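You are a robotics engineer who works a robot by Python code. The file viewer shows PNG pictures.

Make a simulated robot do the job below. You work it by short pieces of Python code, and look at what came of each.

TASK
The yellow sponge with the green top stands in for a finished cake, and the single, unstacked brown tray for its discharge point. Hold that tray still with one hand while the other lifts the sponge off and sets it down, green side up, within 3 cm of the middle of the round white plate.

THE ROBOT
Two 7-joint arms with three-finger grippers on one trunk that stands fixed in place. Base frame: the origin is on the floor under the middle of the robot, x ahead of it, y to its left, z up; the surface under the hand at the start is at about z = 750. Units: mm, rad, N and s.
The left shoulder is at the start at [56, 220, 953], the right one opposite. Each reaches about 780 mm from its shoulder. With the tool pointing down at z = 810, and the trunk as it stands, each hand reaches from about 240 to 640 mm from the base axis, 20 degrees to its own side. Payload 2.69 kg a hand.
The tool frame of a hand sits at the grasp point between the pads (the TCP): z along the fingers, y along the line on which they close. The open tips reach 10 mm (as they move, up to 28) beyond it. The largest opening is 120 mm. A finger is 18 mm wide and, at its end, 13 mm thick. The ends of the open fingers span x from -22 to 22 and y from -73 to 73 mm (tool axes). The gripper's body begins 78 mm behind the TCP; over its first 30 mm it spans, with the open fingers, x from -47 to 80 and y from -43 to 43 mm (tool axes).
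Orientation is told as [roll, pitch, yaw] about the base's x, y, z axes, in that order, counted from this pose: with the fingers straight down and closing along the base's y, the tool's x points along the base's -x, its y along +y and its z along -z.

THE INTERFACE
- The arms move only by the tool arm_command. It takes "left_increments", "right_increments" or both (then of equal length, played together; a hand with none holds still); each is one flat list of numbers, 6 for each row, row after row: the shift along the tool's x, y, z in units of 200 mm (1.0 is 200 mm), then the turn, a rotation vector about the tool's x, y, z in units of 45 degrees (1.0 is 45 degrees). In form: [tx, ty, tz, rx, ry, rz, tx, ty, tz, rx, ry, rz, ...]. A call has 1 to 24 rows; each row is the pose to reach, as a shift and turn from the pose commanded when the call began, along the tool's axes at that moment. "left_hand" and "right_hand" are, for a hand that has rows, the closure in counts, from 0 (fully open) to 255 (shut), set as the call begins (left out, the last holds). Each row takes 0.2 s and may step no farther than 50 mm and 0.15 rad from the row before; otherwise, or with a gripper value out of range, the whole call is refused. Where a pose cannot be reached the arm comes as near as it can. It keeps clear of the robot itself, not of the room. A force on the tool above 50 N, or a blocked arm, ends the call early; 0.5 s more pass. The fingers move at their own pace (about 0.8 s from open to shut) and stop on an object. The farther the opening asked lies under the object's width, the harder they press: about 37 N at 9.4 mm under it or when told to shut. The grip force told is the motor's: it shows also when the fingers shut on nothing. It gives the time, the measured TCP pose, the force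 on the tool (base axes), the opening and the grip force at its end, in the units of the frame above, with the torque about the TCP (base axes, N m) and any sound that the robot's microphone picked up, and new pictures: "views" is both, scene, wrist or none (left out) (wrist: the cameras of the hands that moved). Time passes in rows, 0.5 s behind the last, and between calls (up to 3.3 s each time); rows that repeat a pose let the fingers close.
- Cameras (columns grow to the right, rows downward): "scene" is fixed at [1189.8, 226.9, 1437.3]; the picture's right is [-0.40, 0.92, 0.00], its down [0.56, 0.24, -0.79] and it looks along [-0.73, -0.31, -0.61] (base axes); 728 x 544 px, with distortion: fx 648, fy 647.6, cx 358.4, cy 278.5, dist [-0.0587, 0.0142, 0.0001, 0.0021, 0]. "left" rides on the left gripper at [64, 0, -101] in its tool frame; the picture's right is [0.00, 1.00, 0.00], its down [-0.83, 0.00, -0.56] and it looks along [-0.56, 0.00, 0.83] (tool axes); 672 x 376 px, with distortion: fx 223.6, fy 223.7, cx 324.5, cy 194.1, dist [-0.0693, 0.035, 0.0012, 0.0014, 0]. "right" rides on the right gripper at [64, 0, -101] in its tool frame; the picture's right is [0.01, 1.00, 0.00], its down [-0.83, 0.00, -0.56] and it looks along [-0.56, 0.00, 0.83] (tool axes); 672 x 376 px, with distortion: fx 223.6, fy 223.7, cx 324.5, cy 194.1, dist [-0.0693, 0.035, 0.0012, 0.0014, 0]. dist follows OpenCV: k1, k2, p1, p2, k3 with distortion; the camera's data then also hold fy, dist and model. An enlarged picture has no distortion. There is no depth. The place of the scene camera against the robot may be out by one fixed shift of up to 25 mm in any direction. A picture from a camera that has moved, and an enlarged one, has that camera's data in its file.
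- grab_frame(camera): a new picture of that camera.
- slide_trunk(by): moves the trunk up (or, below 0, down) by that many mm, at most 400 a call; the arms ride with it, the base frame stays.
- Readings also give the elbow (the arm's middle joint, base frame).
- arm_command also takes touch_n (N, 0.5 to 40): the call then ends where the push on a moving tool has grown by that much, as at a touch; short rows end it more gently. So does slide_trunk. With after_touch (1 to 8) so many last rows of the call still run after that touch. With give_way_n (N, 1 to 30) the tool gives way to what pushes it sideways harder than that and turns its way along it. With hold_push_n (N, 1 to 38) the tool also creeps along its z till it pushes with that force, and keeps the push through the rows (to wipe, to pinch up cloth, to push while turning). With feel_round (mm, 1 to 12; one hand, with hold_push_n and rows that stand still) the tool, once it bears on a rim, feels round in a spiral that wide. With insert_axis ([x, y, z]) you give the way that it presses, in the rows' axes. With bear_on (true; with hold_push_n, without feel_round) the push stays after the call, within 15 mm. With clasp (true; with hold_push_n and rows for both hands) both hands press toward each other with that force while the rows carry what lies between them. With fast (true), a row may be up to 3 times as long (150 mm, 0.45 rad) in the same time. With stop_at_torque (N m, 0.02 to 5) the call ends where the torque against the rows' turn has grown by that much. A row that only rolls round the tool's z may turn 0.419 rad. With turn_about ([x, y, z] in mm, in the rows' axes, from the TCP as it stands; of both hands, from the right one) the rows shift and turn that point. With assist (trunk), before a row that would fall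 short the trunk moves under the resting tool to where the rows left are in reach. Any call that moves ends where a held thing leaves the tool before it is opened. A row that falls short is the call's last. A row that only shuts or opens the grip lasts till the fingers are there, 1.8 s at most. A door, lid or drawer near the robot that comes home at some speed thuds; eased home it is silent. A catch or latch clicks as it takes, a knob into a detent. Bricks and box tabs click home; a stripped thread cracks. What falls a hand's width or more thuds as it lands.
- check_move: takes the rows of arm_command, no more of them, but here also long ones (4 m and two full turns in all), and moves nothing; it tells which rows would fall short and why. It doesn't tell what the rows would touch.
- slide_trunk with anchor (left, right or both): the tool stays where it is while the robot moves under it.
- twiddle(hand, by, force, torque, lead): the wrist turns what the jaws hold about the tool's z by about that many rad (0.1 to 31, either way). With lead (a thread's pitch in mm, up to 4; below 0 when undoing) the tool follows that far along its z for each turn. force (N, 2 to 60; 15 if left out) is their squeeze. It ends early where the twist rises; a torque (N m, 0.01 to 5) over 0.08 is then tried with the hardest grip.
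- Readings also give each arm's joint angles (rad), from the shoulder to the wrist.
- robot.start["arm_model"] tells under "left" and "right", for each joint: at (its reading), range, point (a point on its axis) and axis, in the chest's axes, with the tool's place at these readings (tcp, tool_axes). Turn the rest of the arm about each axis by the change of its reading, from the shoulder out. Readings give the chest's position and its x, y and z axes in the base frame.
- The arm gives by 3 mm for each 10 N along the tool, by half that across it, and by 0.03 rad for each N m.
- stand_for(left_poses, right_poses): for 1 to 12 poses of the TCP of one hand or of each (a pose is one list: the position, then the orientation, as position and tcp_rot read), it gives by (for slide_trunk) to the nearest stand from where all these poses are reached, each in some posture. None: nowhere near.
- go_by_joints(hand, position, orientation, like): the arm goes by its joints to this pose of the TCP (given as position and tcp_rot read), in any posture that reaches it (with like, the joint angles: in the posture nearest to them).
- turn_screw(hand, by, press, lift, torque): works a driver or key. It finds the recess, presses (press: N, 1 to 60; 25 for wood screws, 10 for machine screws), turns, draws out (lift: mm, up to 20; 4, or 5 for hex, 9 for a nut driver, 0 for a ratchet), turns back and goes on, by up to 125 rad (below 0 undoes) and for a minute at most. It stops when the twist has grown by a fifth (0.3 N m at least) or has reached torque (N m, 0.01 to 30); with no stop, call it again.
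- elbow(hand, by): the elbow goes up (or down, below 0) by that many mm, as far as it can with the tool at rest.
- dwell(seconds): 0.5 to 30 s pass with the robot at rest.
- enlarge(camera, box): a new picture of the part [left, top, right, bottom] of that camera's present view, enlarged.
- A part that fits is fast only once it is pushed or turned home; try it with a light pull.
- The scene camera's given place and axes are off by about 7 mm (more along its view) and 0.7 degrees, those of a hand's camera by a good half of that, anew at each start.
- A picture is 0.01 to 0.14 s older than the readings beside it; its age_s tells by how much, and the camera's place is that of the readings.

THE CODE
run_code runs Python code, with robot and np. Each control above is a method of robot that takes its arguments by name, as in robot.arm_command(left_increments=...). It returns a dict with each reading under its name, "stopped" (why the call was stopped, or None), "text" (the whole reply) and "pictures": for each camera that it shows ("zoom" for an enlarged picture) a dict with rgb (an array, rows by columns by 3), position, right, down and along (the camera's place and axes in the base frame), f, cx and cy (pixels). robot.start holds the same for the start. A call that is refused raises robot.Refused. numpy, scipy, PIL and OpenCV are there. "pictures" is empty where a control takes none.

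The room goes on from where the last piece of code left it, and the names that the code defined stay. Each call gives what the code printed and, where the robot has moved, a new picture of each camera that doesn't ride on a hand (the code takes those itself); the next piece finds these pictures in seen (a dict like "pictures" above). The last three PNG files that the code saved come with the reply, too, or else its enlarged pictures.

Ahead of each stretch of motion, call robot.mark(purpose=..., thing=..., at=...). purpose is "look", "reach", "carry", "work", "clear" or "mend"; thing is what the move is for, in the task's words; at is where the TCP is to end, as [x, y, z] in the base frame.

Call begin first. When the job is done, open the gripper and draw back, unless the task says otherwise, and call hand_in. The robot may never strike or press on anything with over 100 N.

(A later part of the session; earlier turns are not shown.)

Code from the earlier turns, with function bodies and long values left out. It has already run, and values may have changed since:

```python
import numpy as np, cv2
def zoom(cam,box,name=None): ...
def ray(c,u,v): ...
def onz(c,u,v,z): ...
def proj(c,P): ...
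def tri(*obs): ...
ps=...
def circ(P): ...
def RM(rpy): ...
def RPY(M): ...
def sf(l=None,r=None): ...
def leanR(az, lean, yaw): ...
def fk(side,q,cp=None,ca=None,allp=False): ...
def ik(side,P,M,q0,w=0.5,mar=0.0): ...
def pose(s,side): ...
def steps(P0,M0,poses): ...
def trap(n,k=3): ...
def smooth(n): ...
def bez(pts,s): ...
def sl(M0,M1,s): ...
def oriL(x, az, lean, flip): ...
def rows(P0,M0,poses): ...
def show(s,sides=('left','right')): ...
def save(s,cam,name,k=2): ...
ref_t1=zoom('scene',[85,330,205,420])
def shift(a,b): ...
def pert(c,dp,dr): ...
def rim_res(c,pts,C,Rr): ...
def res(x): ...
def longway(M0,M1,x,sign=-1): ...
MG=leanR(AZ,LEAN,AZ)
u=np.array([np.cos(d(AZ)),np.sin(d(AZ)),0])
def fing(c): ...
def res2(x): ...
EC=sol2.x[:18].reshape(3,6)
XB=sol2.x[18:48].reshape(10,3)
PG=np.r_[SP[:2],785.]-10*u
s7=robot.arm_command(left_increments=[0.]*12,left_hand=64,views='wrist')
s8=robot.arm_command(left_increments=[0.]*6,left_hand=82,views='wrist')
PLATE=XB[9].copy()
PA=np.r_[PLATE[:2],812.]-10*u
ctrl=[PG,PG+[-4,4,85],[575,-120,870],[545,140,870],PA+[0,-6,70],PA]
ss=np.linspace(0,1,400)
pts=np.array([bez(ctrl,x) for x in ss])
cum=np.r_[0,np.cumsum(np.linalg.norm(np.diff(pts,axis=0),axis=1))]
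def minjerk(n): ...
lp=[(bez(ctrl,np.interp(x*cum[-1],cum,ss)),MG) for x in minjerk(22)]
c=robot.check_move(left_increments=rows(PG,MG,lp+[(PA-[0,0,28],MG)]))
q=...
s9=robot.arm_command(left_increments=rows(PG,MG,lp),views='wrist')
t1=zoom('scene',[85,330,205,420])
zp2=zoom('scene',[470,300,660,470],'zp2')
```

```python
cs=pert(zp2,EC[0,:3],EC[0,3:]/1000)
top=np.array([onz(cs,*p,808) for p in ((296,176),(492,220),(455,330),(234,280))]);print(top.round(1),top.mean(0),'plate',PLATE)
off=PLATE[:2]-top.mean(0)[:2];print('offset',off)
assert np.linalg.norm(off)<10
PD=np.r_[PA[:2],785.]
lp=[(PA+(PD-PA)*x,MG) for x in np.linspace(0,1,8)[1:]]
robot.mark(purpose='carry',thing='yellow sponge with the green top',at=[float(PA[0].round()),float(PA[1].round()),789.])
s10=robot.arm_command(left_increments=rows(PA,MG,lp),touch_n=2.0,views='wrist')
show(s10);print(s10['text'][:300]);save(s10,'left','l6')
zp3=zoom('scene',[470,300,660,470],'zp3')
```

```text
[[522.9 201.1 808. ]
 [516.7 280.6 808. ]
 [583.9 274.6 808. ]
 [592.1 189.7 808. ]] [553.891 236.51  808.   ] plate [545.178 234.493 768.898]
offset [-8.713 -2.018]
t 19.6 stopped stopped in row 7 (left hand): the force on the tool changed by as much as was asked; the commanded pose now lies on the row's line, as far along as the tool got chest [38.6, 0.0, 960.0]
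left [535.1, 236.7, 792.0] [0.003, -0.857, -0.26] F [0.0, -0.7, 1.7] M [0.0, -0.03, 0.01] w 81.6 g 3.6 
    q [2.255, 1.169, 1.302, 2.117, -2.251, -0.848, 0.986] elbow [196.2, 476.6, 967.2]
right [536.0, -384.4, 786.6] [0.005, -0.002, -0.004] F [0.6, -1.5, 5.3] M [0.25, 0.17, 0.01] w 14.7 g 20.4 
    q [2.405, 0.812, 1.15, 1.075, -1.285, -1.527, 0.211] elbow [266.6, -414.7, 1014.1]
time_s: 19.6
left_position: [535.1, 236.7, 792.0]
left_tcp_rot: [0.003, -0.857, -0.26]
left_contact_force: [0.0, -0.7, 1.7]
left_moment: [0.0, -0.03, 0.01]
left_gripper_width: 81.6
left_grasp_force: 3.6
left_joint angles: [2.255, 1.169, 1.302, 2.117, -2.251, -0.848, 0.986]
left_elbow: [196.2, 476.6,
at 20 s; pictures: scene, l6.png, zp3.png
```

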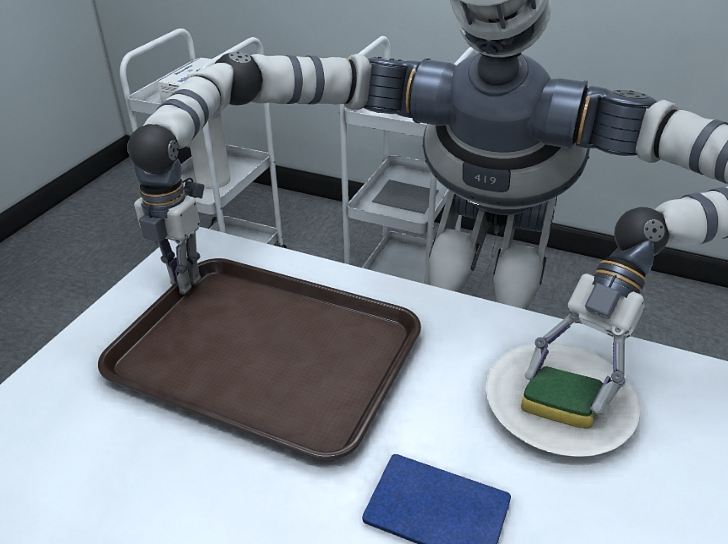

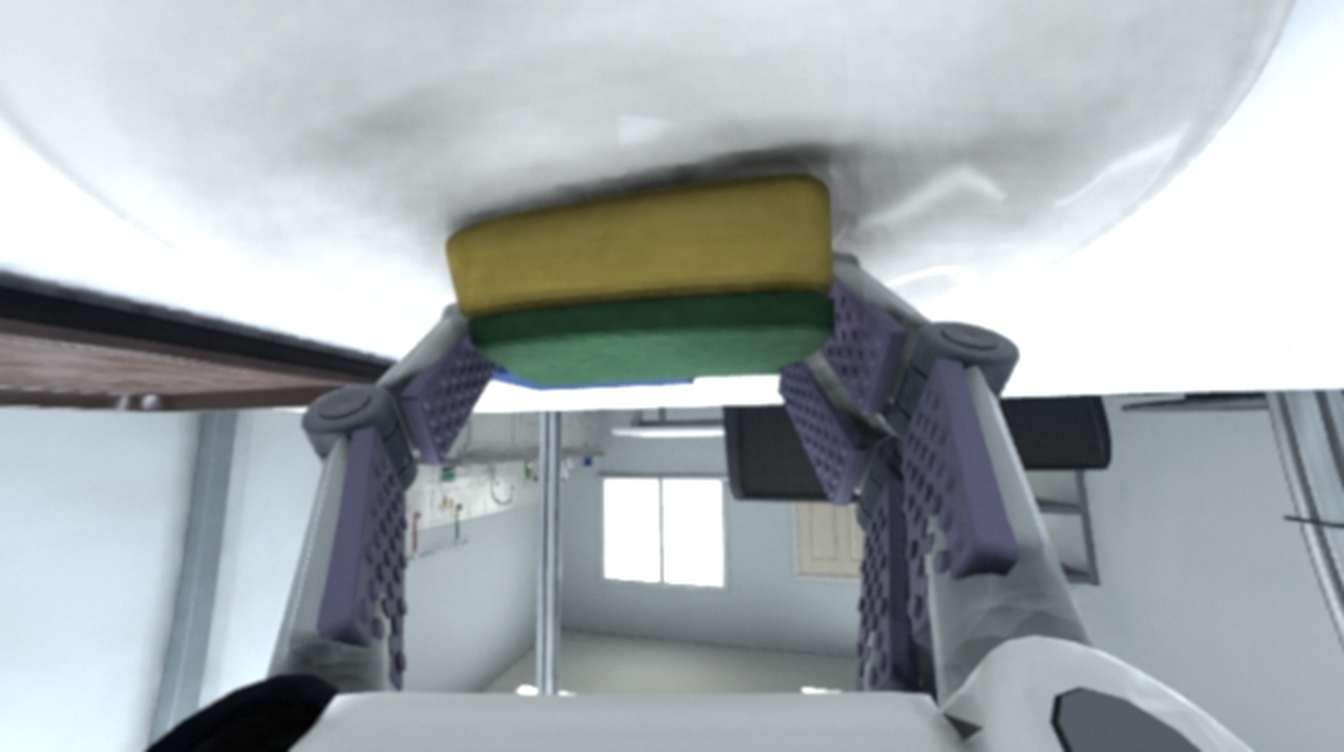

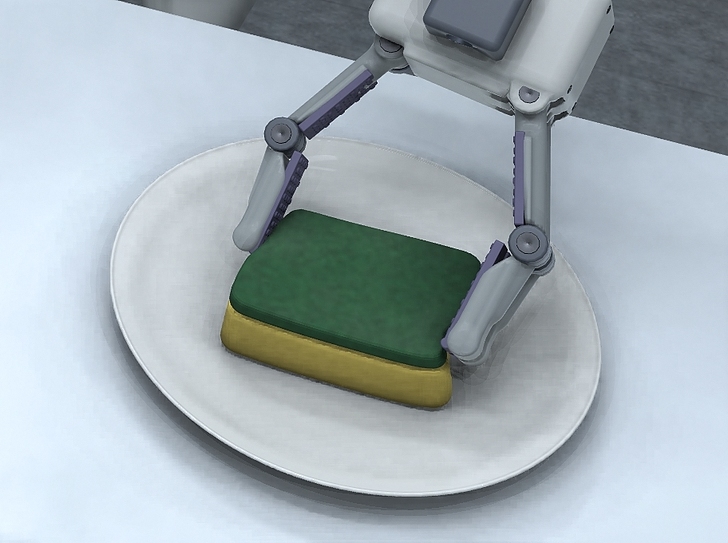

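```python
P10,M10=pose(s10,'left')
PE=np.array([470,255,915.])
lp=[(bez([P10,P10-12*u+[0,0,60],PE],x),M10) for x in smooth(8)]
print(steps(P10,M10,lp),robot.check_move(left_increments=rows(P10,M10,lp))['text'])
robot.mark(purpose='clear',thing='yellow sponge with the green top',at=[float(x) for x in PE])
s11=robot.arm_command(left_increments=[0.]*6,left_hand=0)
show(s11,('left',))
assert s11['left_gripper_width']>112
s12=robot.arm_command(left_increments=rows(P10,M10,lp),views='wrist')
show(s12);save(s12,'left','l7')
zp4=zoom('scene',[470,325,660,470],'zp4')
t1=zoom('scene',[85,330,205,420]);print('tray shift mm approx',shift(ref_t1,t1))
```

```text
(np.float64(26.59580512884245), 0.0) every row is in reach
t 20.3 stopped None chest [38.7, 0.0, 960.0]
left [534.8, 236.9, 792.0] [0.003, -0.857, -0.26] F [-0.4, 0.3, 0.5] M [0.04, -0.01, 0.0] w 119.6 g 0.0 
    q [2.255, 1.171, 1.3, 2.119, -2.251, -0.848, 0.986] elbow [192.5, 482.6, 967.3]
t 22.4 stopped None chest [38.7, 0.0, 960.0]
left [468.7, 257.8, 915.8] [0.004, -0.859, -0.259] F [0.2, -0.2, 0.1] M [0.0, -0.02, 0.0] w 119.6 g 0.1 
    q [2.599, 1.347, 1.443, 2.281, -1.799, -1.136, 0.773] elbow [139.2, 496.8, 993.2]
right [536.0, -384.4, 786.6] [0.005, -0.002, -0.004] F [-0.2, -0.7, 4.3] M [0.11, -0.08, -0.03] w 14.7 g 21.7 
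    q [2.405, 0.813, 1.15, 1.077, -1.285, -1.527, 0.211] elbow [266.6, -414.7, 1014.1]
tray shift mm approx (array([1.078, 0.269], dtype=float32), 1.0)
at 22 s; pictures: scene, l7.png, zp4.png
```

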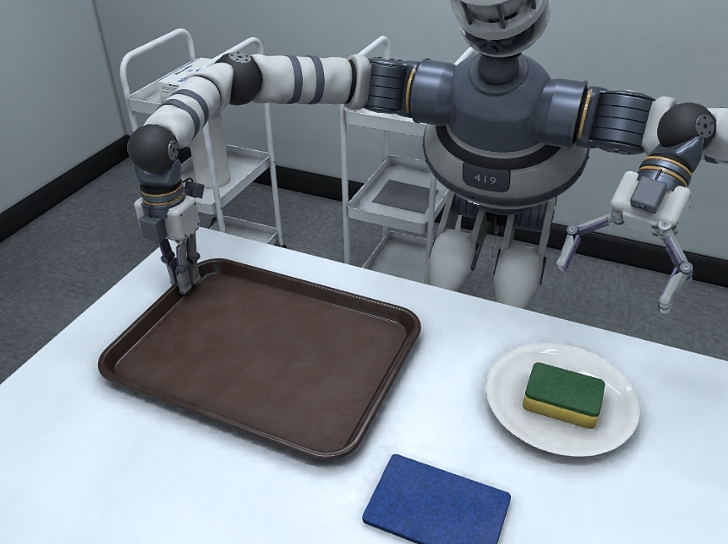

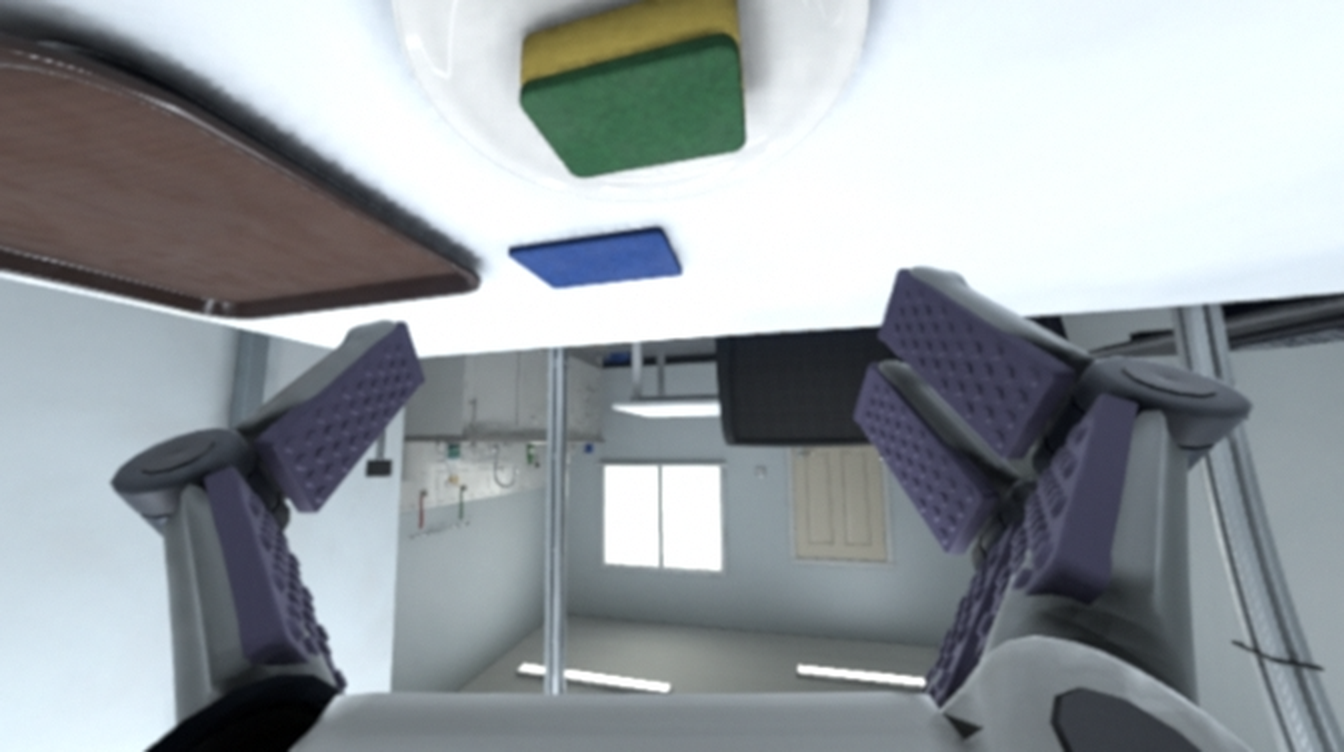

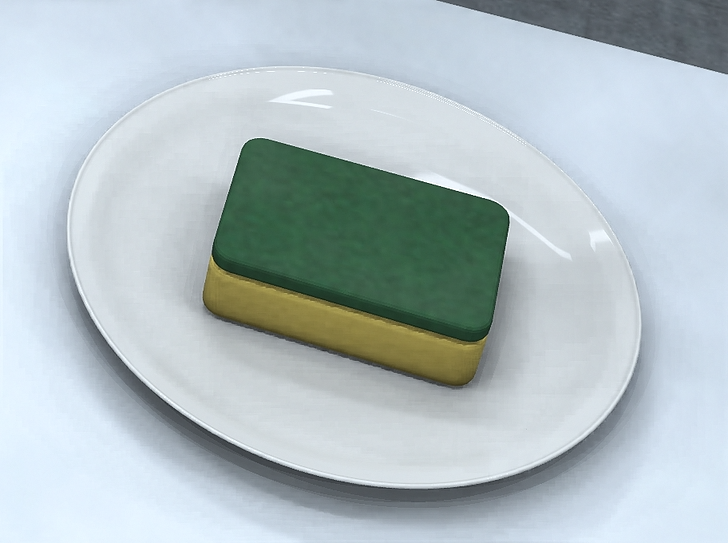

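```python
cs=pert(zp4,EC[0,:3],EC[0,3:]/1000);cl=pert(s12['pictures']['left'],EC[2,:3],EC[2,3:]/1000)
T=[tri((cs,*a),(cl,b[0]/2-.25,b[1]/2-.25)) for a,b in zip(((246,134),(513,204),(487,333),(208,258)),((517,93),(739,38),(746,150),(574,179)))]
for t_ in T: print(t_)
cen=np.mean([t_[0] for t_ in T],0);pc=circ(np.array([onz(cs,*p,PLATE[2]) for p in ps]))
dist=np.linalg.norm(cen[:2]-pc[0]);print('sponge',cen,'plate',pc,'dist',dist)
assert dist<20
Pr,Mr=pose(s12,'right')
PEr=np.array([480,-370,920.])
rp=[(bez([Pr,Pr+[0,0,85],PEr],x),Mr) for x in smooth(8)]
print(robot.check_move(right_increments=rows(Pr,Mr,rp))['text'])
robot.mark(purpose='clear',thing='brown tray',at=[float(x) for x in PEr])
s13=robot.arm_command(right_increments=[0.]*6,right_hand=140)
show(s13,('right',))
assert s13['right_gripper_width']>40
s14=robot.arm_command(right_increments=rows(Pr,Mr,rp),right_hand=0,views='wrist')
show(s14);save(s14,'right','r9')
t2=zoom('scene',[270,280,450,470],'t2');t1=zoom('scene',[85,330,205,420]);print('tray shift mm approx',shift(ref_t1,t1))
zp5=zoom('scene',[470,325,660,470],'zp5');print('plate and sponge since release',shift(zp4,zp5))
```

```text
(array([515.216, 188.86 , 786.045]), [0.4, 0.4])
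(array([513.278, 283.514, 786.572]), [1.2, 1.2])
(array([579.057, 282.851, 787.186]), [1.0, 1.0])
(array([580.854, 187.725, 785.868]), [1.8, 1.8])
sponge [547.101 235.738 786.418] plate (array([545.318, 234.74 ]), np.float64(100.2), np.float64(0.47)) dist 2.0428685574308374
every row is in reach
t 23.1 stopped None chest [38.9, -0.1, 959.9]
right [535.5, -383.8, 785.6] [0.001, -0.002, -0.002] F [0.7, -0.1, 0.9] M [0.03, 0.04, 0.02] w 54.5 g 0.1 
    q [2.403, 0.815, 1.147, 1.08, -1.286, -1.522, 0.213] elbow [266.6, -414.7, 1014.1]
t 25.1 stopped None chest [38.9, -0.1, 960.2]
left [469.1, 257.5, 915.5] [0.004, -0.858, -0.26] F [-0.3, -0.4, 0.7] M [-0.01, -0.03, -0.02] w 119.6 g 0.1 
    q [2.599, 1.347, 1.442, 2.279, -1.799, -1.134, 0.773] elbow [139.2, 496.8, 993.2]
right [480.3, -367.4, 918.7] [0.001, -0.006, -0.002] F [0.3, -0.3, -0.1] M [0.0, 0.0, -0.04] w 119.7 g 0.0 
    q [2.721, 0.885, 1.178, 1.265, -1.229, -1.805, 0.344] elbow [223.7, -429.0, 1065.4]
tray shift mm approx (array([1.102, 0.274], dtype=float32), 0.999)
plate and sponge since release (array([0.002, 0.   ], dtype=float32), 1.0)
at 25 s; pictures: scene, r9.png, t2.png, zp5.png
```

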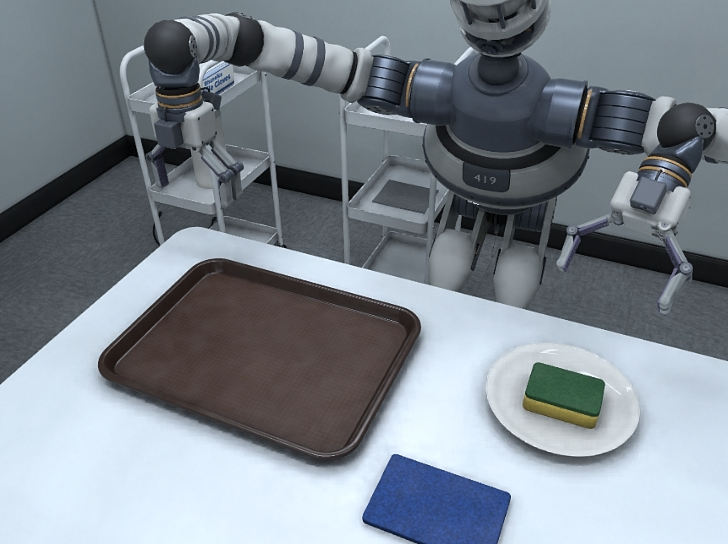

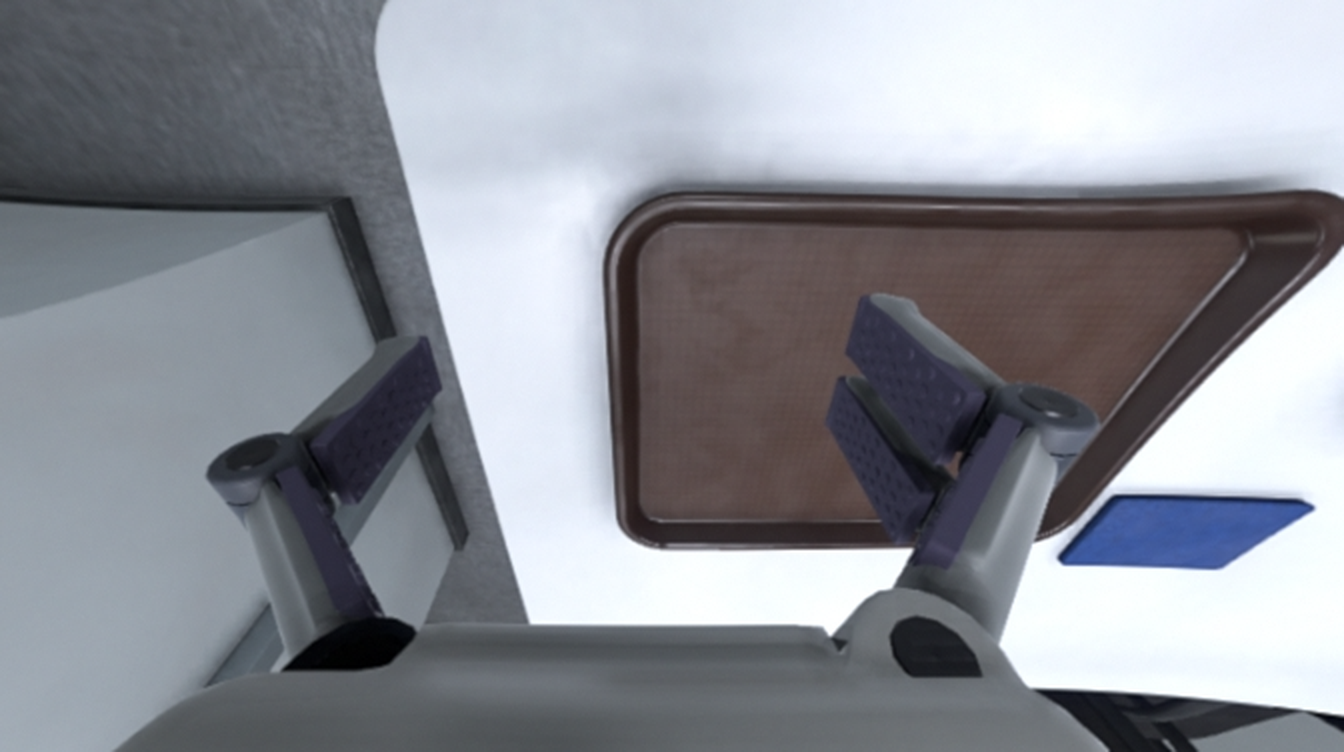

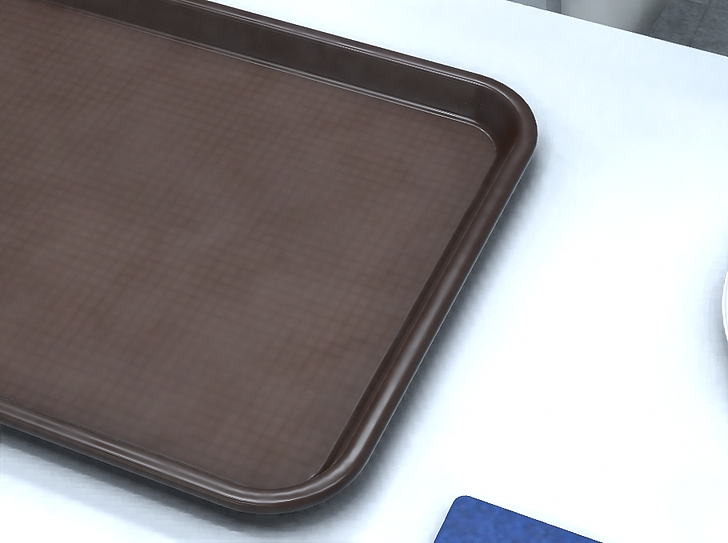

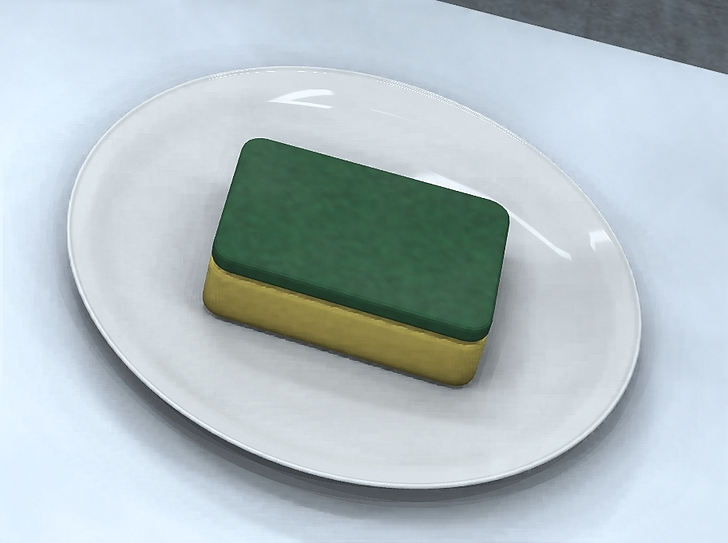

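Request:
hand_in()

```text
Handed in.
```

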